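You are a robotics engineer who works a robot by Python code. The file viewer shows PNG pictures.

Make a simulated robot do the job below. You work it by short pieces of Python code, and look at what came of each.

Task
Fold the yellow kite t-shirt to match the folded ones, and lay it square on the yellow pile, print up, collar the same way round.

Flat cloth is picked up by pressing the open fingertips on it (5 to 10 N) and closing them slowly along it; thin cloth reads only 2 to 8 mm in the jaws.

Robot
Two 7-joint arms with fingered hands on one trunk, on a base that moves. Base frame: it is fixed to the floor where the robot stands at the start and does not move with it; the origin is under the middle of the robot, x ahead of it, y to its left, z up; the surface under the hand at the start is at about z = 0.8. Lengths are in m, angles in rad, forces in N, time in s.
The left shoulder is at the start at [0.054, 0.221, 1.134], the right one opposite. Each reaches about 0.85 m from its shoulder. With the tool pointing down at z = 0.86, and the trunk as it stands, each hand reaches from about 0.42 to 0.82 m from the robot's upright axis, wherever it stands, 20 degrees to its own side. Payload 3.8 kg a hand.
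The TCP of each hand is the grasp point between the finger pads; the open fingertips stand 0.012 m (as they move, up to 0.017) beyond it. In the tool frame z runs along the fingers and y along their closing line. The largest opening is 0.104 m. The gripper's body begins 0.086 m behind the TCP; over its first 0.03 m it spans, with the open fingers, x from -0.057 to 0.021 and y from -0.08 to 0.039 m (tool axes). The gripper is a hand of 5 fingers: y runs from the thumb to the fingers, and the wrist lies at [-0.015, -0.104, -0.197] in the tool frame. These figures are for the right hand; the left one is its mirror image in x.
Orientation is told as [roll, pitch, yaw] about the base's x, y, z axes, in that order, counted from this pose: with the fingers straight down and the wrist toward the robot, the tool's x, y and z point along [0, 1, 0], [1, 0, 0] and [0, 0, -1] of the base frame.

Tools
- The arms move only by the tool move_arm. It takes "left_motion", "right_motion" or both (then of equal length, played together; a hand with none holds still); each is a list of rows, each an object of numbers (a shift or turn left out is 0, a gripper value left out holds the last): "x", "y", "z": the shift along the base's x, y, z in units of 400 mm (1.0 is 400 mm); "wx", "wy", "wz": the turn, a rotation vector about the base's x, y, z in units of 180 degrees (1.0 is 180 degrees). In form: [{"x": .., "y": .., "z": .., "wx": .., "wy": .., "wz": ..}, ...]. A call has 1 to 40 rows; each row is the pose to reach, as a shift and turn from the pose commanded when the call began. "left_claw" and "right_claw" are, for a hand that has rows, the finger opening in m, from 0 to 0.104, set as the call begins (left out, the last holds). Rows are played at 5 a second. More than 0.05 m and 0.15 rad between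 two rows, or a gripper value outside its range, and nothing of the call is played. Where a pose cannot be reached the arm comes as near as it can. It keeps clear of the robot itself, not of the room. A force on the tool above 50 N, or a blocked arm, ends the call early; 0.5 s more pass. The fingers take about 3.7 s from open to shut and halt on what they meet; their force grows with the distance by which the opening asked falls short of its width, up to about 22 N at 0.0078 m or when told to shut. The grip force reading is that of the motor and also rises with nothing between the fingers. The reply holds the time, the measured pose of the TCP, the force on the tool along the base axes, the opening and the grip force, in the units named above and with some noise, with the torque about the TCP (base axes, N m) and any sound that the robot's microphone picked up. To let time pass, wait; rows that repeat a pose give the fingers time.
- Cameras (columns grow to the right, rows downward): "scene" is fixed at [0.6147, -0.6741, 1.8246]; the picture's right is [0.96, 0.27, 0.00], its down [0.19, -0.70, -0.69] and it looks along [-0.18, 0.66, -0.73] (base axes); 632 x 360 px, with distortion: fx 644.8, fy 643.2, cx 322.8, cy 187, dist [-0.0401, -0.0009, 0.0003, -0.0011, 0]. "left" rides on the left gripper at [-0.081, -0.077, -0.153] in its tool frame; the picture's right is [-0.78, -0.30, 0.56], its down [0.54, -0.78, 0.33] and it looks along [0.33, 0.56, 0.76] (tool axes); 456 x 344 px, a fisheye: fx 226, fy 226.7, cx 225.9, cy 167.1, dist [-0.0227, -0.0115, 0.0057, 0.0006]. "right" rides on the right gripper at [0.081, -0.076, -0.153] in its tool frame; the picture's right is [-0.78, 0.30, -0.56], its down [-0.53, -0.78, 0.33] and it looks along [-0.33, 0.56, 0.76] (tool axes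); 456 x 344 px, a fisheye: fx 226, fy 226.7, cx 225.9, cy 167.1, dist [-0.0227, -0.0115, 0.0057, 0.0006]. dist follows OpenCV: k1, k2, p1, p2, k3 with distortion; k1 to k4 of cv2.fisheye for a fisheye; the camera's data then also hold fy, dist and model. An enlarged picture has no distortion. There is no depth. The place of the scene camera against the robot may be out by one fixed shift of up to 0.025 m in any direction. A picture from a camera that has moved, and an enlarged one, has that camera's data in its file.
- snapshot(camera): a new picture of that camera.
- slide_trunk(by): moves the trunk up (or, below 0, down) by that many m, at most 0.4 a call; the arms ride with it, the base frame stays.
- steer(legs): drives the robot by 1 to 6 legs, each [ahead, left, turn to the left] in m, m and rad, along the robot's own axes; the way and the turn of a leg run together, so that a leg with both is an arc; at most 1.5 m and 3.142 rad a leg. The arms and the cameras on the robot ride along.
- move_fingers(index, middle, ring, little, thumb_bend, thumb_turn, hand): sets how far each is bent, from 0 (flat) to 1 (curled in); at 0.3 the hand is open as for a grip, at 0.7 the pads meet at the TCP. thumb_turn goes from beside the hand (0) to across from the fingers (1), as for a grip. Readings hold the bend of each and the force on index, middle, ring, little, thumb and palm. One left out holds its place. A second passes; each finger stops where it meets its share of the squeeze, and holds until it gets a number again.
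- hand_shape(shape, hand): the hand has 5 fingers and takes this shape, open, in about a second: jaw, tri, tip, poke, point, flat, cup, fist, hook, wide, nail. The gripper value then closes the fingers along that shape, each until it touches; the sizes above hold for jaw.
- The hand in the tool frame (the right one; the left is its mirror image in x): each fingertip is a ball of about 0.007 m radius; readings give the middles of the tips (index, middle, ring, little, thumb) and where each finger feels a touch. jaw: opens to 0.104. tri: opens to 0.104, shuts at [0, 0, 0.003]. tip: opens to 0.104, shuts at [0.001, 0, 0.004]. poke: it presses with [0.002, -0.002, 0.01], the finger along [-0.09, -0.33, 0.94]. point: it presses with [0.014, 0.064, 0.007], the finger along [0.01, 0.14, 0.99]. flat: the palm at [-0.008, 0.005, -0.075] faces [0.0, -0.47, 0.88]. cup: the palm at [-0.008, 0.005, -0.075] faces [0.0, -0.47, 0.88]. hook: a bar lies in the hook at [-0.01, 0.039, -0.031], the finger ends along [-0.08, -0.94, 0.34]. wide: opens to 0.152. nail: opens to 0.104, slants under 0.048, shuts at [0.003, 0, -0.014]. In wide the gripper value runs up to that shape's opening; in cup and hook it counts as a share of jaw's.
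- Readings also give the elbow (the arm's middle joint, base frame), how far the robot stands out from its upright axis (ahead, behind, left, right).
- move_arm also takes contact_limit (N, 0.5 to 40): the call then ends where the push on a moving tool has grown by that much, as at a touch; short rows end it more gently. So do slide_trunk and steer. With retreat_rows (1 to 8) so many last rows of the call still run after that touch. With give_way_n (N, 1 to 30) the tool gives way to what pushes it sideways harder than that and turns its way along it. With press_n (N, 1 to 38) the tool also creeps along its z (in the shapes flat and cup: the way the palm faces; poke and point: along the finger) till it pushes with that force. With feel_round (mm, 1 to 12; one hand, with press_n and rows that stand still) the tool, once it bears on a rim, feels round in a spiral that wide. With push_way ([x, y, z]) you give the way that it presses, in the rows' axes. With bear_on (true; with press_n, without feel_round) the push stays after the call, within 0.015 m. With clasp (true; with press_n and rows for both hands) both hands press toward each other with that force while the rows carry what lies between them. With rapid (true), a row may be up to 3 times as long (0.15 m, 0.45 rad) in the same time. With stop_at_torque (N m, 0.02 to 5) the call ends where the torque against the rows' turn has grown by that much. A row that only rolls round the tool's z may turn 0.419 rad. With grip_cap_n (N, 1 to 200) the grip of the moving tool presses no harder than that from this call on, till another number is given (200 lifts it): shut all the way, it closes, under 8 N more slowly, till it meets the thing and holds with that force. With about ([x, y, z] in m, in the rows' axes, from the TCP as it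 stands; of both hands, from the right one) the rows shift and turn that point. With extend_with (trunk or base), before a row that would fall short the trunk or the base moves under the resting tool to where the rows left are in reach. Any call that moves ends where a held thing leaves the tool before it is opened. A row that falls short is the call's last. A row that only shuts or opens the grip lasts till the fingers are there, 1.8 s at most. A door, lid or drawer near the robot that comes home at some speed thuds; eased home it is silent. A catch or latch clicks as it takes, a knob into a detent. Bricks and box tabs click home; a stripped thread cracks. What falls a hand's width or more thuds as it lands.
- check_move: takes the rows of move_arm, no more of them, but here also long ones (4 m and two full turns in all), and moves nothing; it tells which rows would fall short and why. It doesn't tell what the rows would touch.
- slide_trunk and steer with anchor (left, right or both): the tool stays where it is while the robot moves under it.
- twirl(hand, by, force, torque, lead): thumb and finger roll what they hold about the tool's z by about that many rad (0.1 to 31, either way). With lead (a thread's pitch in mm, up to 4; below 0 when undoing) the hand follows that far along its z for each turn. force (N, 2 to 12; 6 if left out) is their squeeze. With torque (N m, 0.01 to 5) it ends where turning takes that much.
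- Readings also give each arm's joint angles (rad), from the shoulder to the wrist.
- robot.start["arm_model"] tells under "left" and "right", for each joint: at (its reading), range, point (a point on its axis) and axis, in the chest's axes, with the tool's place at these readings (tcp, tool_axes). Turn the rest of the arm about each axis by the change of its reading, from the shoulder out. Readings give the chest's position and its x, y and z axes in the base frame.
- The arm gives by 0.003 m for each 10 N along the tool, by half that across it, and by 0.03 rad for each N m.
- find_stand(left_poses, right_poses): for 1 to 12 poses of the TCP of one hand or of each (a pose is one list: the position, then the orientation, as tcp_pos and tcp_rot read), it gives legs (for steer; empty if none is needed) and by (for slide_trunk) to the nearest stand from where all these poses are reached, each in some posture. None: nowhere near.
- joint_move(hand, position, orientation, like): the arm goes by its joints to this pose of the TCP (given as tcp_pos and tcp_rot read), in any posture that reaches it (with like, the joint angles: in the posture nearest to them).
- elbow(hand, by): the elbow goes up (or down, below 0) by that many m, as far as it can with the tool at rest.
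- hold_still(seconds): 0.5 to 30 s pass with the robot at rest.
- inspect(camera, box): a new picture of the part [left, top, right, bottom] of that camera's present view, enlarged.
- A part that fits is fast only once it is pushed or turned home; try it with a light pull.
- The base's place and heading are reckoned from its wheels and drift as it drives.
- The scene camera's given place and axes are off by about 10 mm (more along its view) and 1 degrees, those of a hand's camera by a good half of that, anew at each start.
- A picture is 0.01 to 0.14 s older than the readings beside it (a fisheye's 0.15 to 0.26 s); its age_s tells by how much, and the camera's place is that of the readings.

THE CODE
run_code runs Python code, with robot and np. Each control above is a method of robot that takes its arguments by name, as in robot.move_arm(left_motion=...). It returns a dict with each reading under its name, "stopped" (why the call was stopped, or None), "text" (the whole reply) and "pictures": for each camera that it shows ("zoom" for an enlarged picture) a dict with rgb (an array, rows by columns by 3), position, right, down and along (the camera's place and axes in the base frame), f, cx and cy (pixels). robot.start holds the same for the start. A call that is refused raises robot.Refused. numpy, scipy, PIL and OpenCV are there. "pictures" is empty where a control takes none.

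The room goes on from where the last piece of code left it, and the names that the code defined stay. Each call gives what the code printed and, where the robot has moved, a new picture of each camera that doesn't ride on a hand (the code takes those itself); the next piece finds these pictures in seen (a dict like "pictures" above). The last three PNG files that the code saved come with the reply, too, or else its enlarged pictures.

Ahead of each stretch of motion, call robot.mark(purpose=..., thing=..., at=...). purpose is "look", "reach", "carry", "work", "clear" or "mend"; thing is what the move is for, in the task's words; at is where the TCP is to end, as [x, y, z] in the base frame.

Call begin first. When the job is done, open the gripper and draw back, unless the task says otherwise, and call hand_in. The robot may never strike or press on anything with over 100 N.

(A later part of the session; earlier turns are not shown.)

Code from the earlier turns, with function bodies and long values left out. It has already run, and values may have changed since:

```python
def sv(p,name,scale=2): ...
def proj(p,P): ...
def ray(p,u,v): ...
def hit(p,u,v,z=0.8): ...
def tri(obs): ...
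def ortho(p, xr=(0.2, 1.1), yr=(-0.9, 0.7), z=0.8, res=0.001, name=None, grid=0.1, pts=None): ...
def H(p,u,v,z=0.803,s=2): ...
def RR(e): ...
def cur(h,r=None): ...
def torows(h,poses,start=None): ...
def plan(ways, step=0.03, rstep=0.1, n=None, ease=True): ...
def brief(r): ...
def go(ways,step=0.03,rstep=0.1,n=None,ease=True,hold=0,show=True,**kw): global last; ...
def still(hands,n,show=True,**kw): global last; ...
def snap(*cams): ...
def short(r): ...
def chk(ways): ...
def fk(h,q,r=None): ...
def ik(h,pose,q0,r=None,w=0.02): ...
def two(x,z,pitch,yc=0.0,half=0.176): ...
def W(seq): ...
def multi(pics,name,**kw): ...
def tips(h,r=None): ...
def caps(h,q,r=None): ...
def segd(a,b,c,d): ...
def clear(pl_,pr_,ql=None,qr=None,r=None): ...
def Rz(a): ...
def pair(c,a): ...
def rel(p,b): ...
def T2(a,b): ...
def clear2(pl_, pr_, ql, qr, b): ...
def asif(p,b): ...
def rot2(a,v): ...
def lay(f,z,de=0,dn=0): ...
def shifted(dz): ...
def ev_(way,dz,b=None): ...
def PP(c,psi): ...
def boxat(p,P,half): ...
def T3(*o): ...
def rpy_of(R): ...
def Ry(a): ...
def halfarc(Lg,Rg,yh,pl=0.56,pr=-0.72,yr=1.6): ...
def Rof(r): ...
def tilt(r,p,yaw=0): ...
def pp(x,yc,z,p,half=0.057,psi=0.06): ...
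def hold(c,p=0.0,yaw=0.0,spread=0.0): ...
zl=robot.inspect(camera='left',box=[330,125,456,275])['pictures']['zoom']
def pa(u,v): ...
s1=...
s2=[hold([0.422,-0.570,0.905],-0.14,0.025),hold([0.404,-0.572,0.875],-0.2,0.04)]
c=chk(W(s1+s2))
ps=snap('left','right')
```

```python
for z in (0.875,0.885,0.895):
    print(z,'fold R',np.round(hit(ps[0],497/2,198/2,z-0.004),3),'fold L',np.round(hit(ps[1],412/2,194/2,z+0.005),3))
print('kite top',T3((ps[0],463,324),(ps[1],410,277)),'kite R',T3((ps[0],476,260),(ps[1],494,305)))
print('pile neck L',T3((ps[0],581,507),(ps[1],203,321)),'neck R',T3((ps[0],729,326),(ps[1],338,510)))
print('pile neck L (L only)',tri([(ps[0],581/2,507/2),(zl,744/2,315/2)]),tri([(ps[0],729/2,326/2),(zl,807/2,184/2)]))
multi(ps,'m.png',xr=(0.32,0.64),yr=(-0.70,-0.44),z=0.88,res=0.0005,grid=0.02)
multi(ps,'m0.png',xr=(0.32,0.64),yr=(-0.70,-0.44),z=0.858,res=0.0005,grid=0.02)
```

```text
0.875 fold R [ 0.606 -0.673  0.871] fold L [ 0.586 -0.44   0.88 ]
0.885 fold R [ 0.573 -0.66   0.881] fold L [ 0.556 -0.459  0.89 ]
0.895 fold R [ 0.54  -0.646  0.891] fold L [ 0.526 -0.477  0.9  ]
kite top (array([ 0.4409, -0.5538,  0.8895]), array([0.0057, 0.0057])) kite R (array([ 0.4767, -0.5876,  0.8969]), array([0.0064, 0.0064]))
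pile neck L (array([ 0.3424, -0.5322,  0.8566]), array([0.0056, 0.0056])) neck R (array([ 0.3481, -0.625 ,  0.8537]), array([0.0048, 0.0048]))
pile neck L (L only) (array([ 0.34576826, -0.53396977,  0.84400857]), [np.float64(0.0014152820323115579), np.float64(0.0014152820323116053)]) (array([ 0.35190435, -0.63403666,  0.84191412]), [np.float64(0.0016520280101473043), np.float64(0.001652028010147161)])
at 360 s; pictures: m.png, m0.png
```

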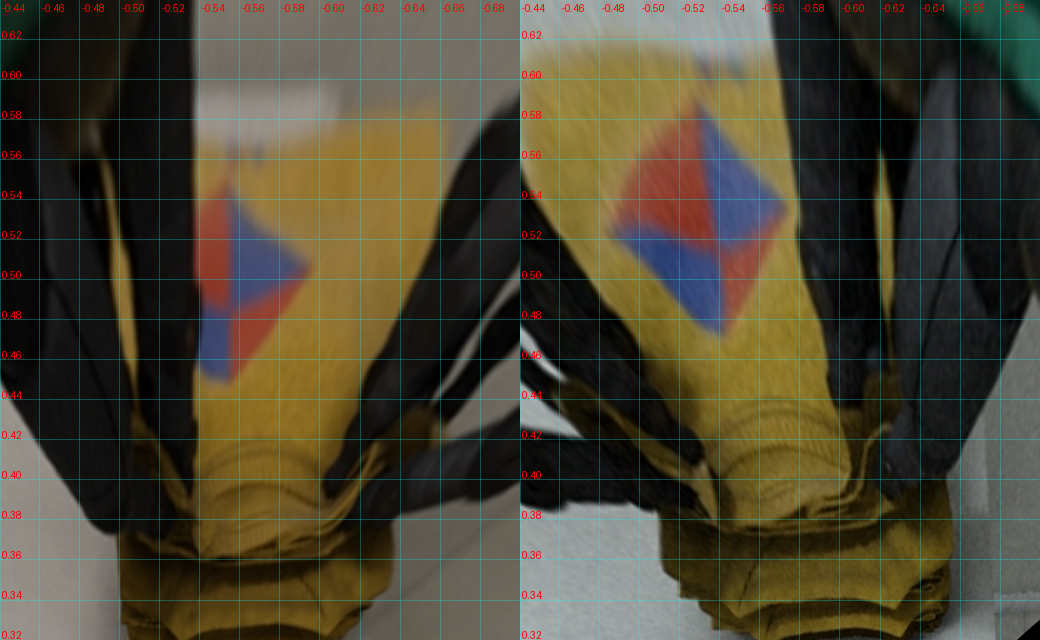

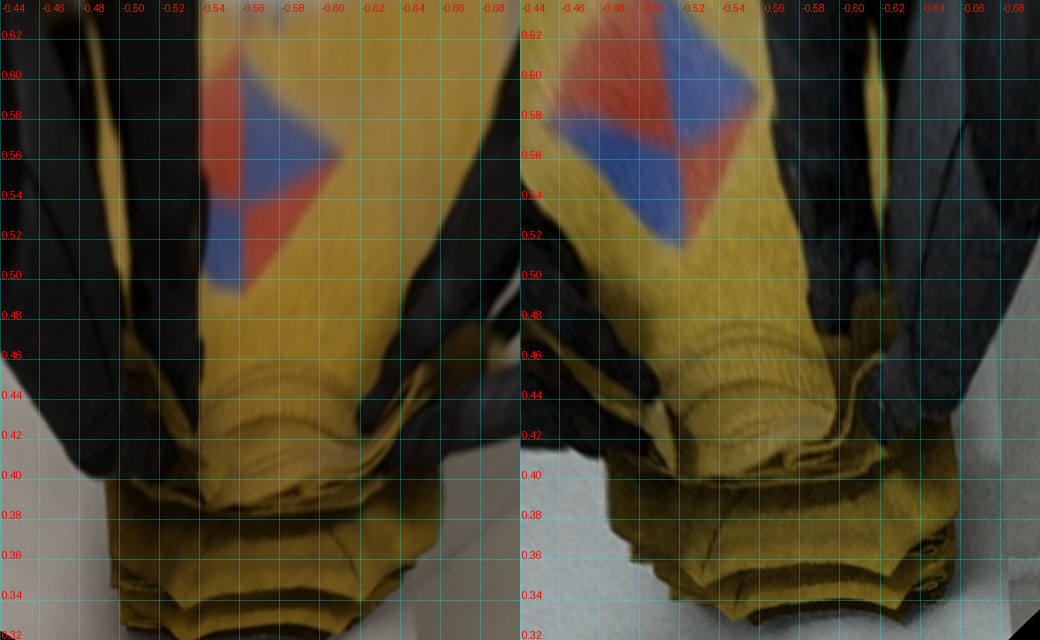

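```python
robot.mark(purpose='clear',thing='yellow kite t-shirt',at=[0.34,-0.50,0.94])
L0=cur('left'); R0=cur('right')
def off(P,d,dp): return list(P[:3]+np.array(d))+tilt(P[3:],dp)
w1=W([(off(L0,[-0.004,0.001,0.008],0.03),off(R0,[-0.004,-0.001,0.008],0.03))])
s2=[(off(L0,[-0.022,0.006,0.012],0.12),off(R0,[-0.022,-0.006,0.012],0.12)),
    (off(L0,[-0.052,0.016,0.011],0.26),off(R0,[-0.052,-0.016,0.011],0.26)),
    (off(L0,[-0.068,0.026,0.03],0.34),off(R0,[-0.068,-0.026,0.03],0.34)),
    (off(L0,[-0.055,0.07,0.09],0.42),off(R0,[-0.055,-0.06,0.09],0.42))]
w2=W(s2)
c=chk({h:list(w1[h])+list(w2[h]) for h in w1}); print(c['text'][:300])
if 'every row' in c['text']:
    go(w1,n=5,left_claw=0.018,right_claw=0.018)
    go(w2,step=0.014,hold=1)
    ps=snap('left','right'); sv(ps[0],'l.png',2); sv(ps[1],'r.png',2)
```

```text
every row is in reach
every row is in reach
left fingertips at the last pose, as now bent (base frame): [[0.35, -0.461, 0.958], [0.36, -0.445, 0.957], [0.36, -0.427, 0.956], [0.365, -0.409, 0.963], [0.338, -0.449, 0.959]]
right fingertips at the last pose, as now bent (base frame): [[0.358, -0.672, 0.967], [0.371, -0.684
t 362.7 stopped None
left [0.3965, -0.5192, 0.8789] [-0.108, -0.451, -0.412] F [-0.2, 1.4, 0.0] gap 0.0184 gf 6.6 ff [0.0, 0.1, 0.1, 0.0, 0.0, 0.1]
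right [0.4042, -0.6247, 0.8878] [0.089, -0.436, 0.574] F [0.0, 0.8, 0.0] gap 0.0171 gf 4.1 ff [0.1, 0.0, 0.1, 0.1, 0.0, 0.0]
["left joints allow a turn about the tool's z of: [6.109, -2.094]", "right joints allow a turn about the tool's z of: [0.0, 0.0]"]
t 364.3 stopped stopped in row 6 (left hand): the held thing left the tool; the commanded pose is now the measured one
left [0.3455, -0.5011, 0.8874] [-0.201, -0.224, -0.368] F [0.3, 1.1, -0.2] gap 0.0168 gf 0.0 ff [0.0, 0.1, 0.0, 0.1, 0.0, 0.0]
right [0.3524, -0.6401, 0.896] [0.23, -0.234, 0.525] F [0.2, 0.4, -0.4] gap 0.0153 gf 0.1 ff [0.0, 0.0, 0.1, 0.0, 0.1, 0.1]
["left joints allow a turn about the tool's z of: [0.873, -1.92]", "right joints allow a turn about the tool's z of: [2.618, -3.142]", 'stopped in row 6 (left hand): the held thing left the tool; the commanded pose is now the measured one']
at 364 s; pictures: scene, l.png, r.png
```

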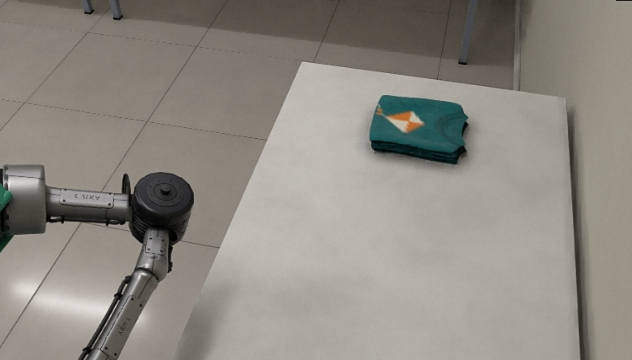

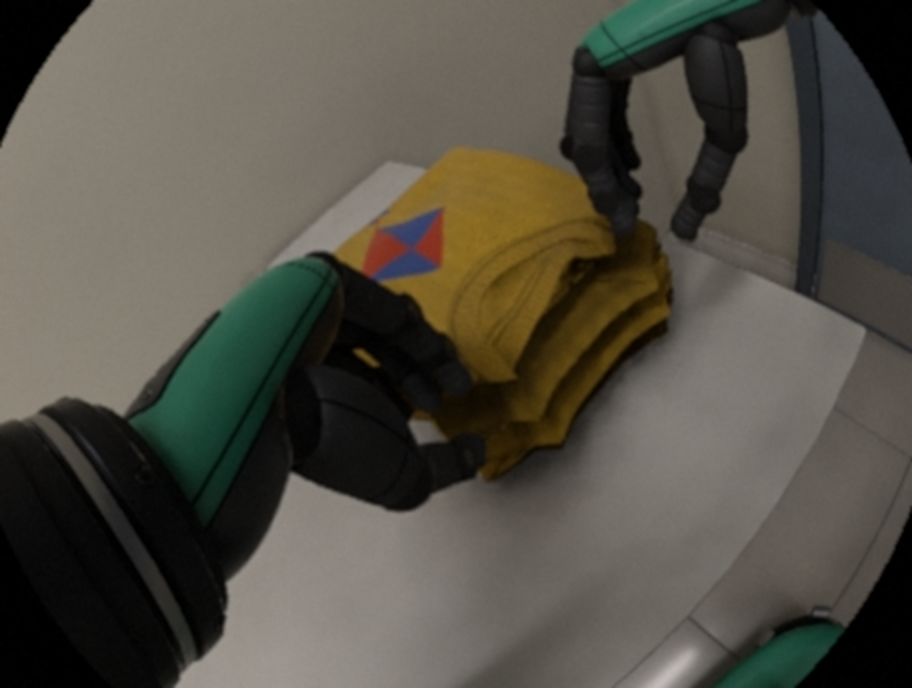

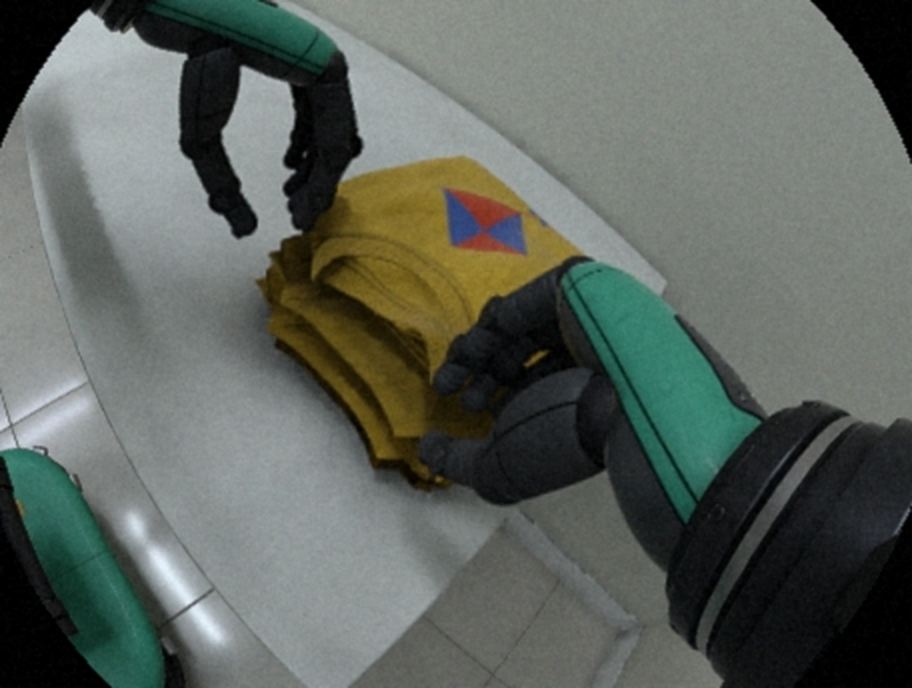

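```python
robot.mark(purpose='clear',thing='yellow kite t-shirt',at=[0.36,-0.43,0.99])
ways=W([([0.332,-0.492,0.905,-0.2,-0.15,-0.35],[0.338,-0.650,0.914,0.22,-0.16,0.5]),
        ([0.345,-0.455,0.96,-0.12,0.0,-0.2],[0.35,-0.69,0.97,0.12,0.0,0.3]),
        ([0.37,-0.43,1.0,-0.05,0.12,-0.1],[0.375,-0.715,1.01,0.05,0.12,0.15])])
c=chk(ways); print(c['text'][:200])
if 'every row' in c['text']:
    go(ways,step=0.02,hold=2,left_claw=0.07,right_claw=0.07)
    ps=snap('left','right'); sv(ps[0],'l.png',2); sv(ps[1],'r.png',2)
    multi(ps,'m.png',xr=(0.32,0.64),yr=(-0.70,-0.44),z=0.877,res=0.0005,grid=0.02)
```

```text
every row is in reach
every row is in reach
left fingertips at the last pose, as now bent (base frame): [[0.385, -0.438, 0.994], [0.387, -0.421, 0.994], [0.389, -0.405, 0.997], [0.393, -0.39, 1.008], [0.353, -0.429, 0.999]
t 367.0 stopped None
left [0.3699, -0.4307, 0.9999] [-0.051, 0.124, -0.1] F [-0.2, 0.7, 0.0] gap 0.0705 gf 0.1 ff [0.0, 0.0, 0.0, 0.1, 0.0, 0.1]
right [0.3756, -0.7156, 1.0103] [0.049, 0.122, 0.152] F [0.1, 0.8, -0.6] gap 0.0717 gf 0.1 ff [0.1, 0.1, 0.1, 0.0, 0.0, 0.0]
["left joints allow a turn about the tool's z of: [2.793, -2.269]", "right joints allow a turn about the tool's z of: [2.793, -2.618]"]
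at 367 s; pictures: scene, l.png, r.png, m.png
```

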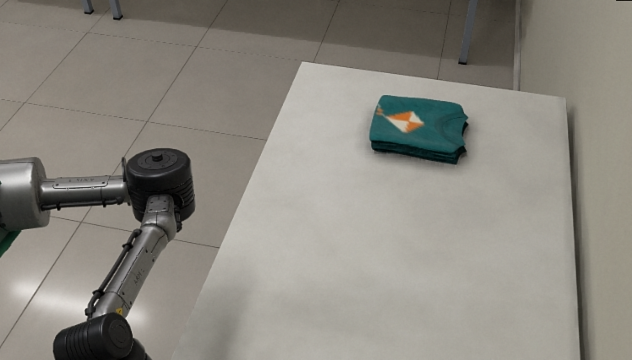

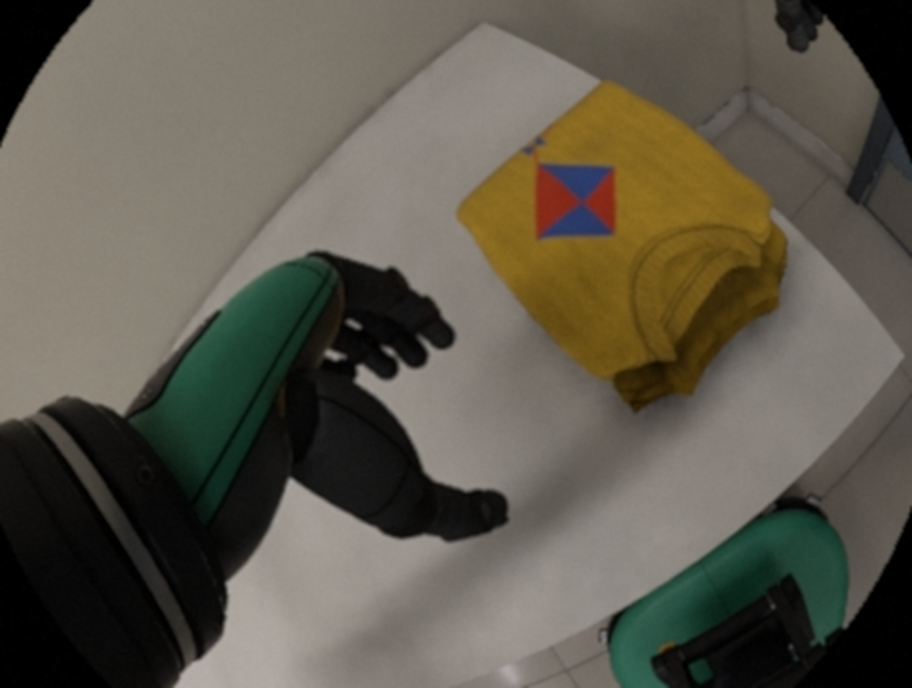

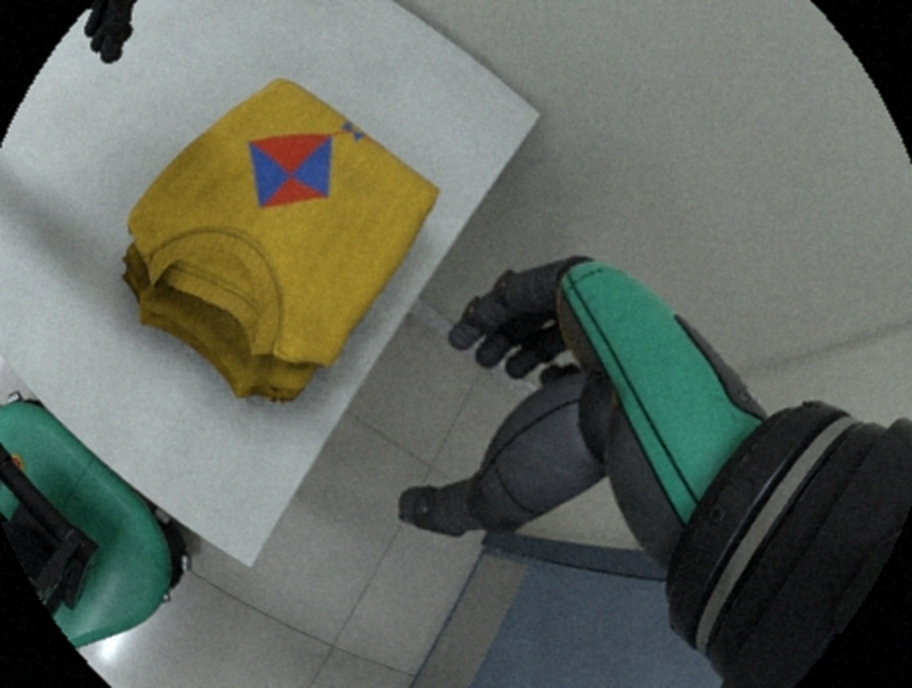

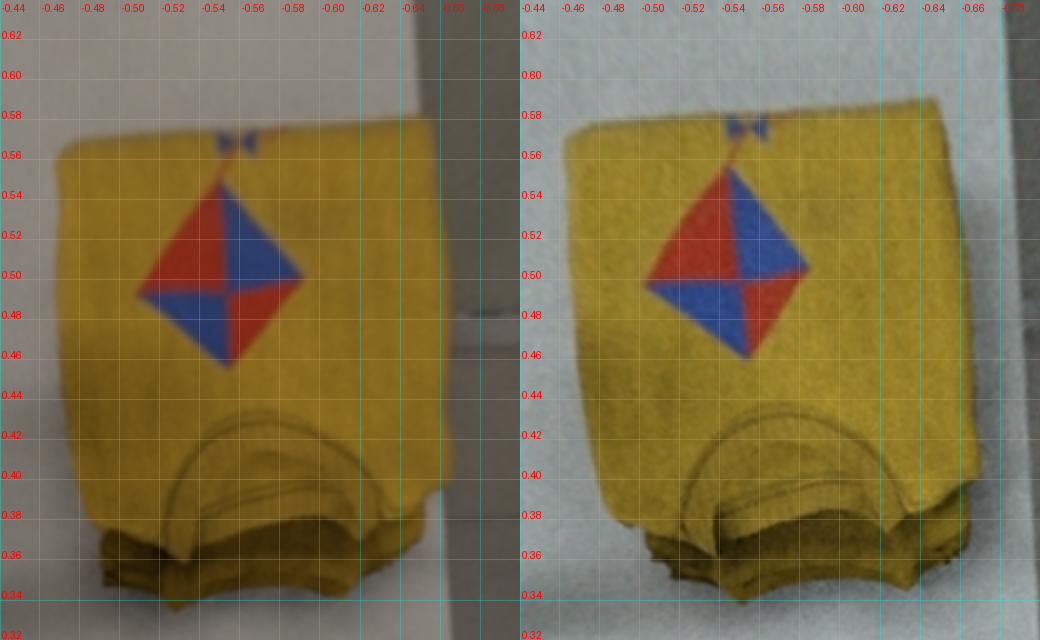

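```python
zl2=robot.inspect(camera='left',box=[220,30,400,215])['pictures']['zoom']; sv(zl2,'zl.png',2)
zr2=robot.inspect(camera='right',box=[50,30,230,210])['pictures']['zoom']; sv(zr2,'zr.png',2)
pts={'foldL':((457,213),(278,78)),'foldR':((608,80),(440,190)),'shL':((610,380),(128,226)),'shR':((773,206),(331,366)),'neckL':((676,359),(152,287)),'neckR':((761,266),(253,353)),'kiteTop':((614,233),(260,207)),'kiteBot':((537,163),(332,135))}
Q={}
for k,(a,b) in pts.items():
    P,e=T3((ps[0],)+a,(ps[1],)+b); Q[k]=P; print(k,np.round(P,3),np.round(e,4))
fc=(Q['foldL']+Q['foldR'])/2; sc_=(Q['shL']+Q['shR'])/2
print('width',np.linalg.norm(Q['foldL']-Q['foldR']),np.linalg.norm(Q['shL']-Q['shR']),'len',np.linalg.norm(fc-sc_),'centre',(fc+sc_)/2,'yaw',np.arctan2(*(fc-sc_)[[1,0]]))
```

```text
foldL [ 0.557 -0.471  0.887] [0.003 0.003]
foldR [ 0.572 -0.649  0.89 ] [0.0045 0.0045]
shL [ 0.377 -0.49   0.876] [0.0029 0.0029]
shR [ 0.404 -0.672  0.859] [0.0042 0.0042]
neckL [ 0.362 -0.535  0.864] [0.0015 0.0015]
neckR [ 0.374 -0.624  0.87 ] [0.003 0.003]
kiteTop [ 0.458 -0.555  0.878] [0.002 0.002]
kiteBot [ 0.548 -0.549  0.883] [0.0029 0.0029]
width 0.17856858626309388 0.1850636917388173 len 0.176435632738968 centre [ 0.47755  -0.570725  0.87825 ] yaw 0.12102721980920501
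at 367 s; pictures: zl.png, zr.png
```

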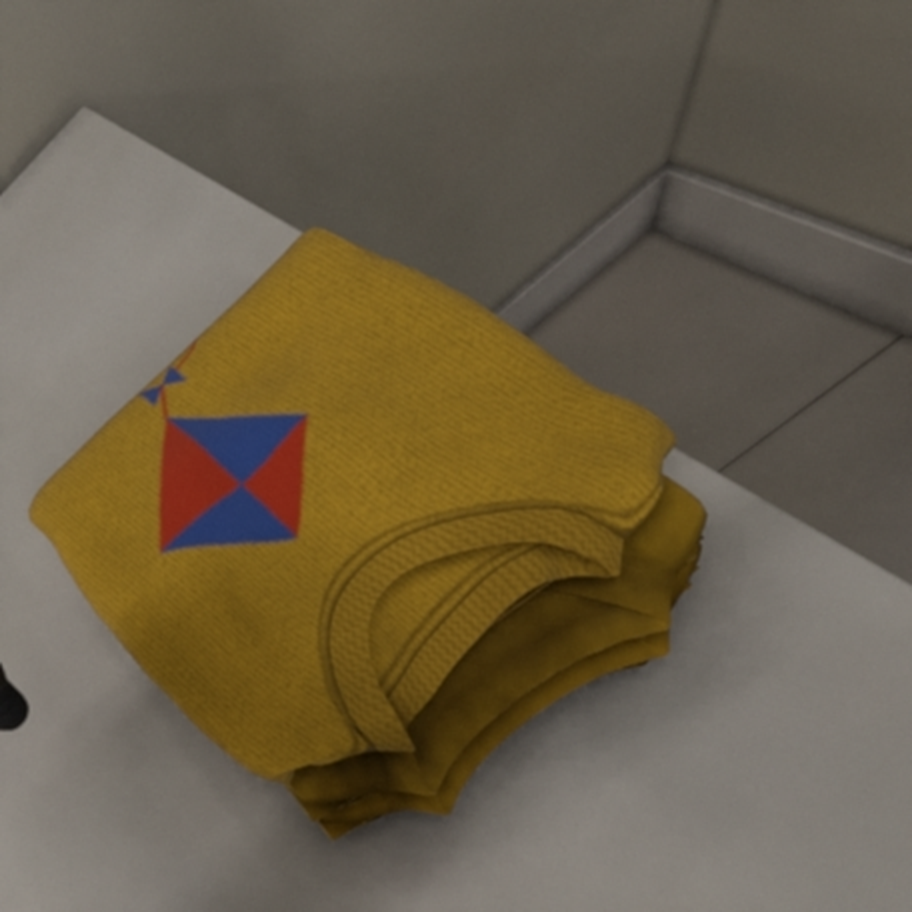

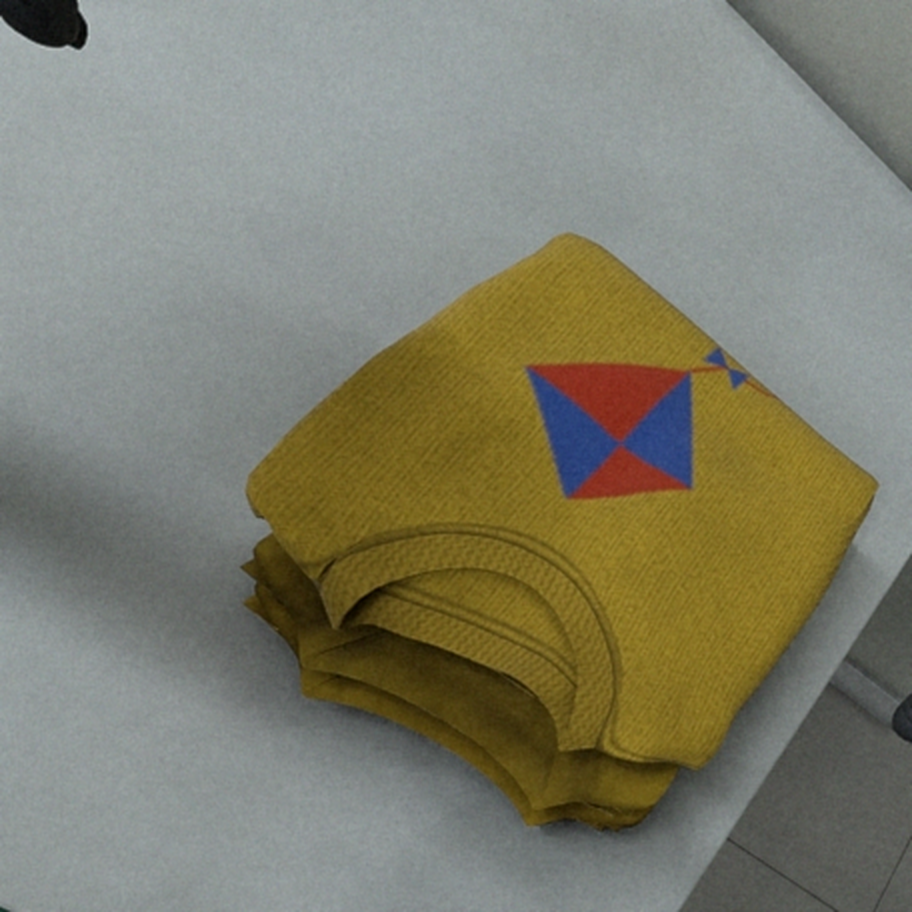

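Request:
hand_in()

```text
Handed in.
```

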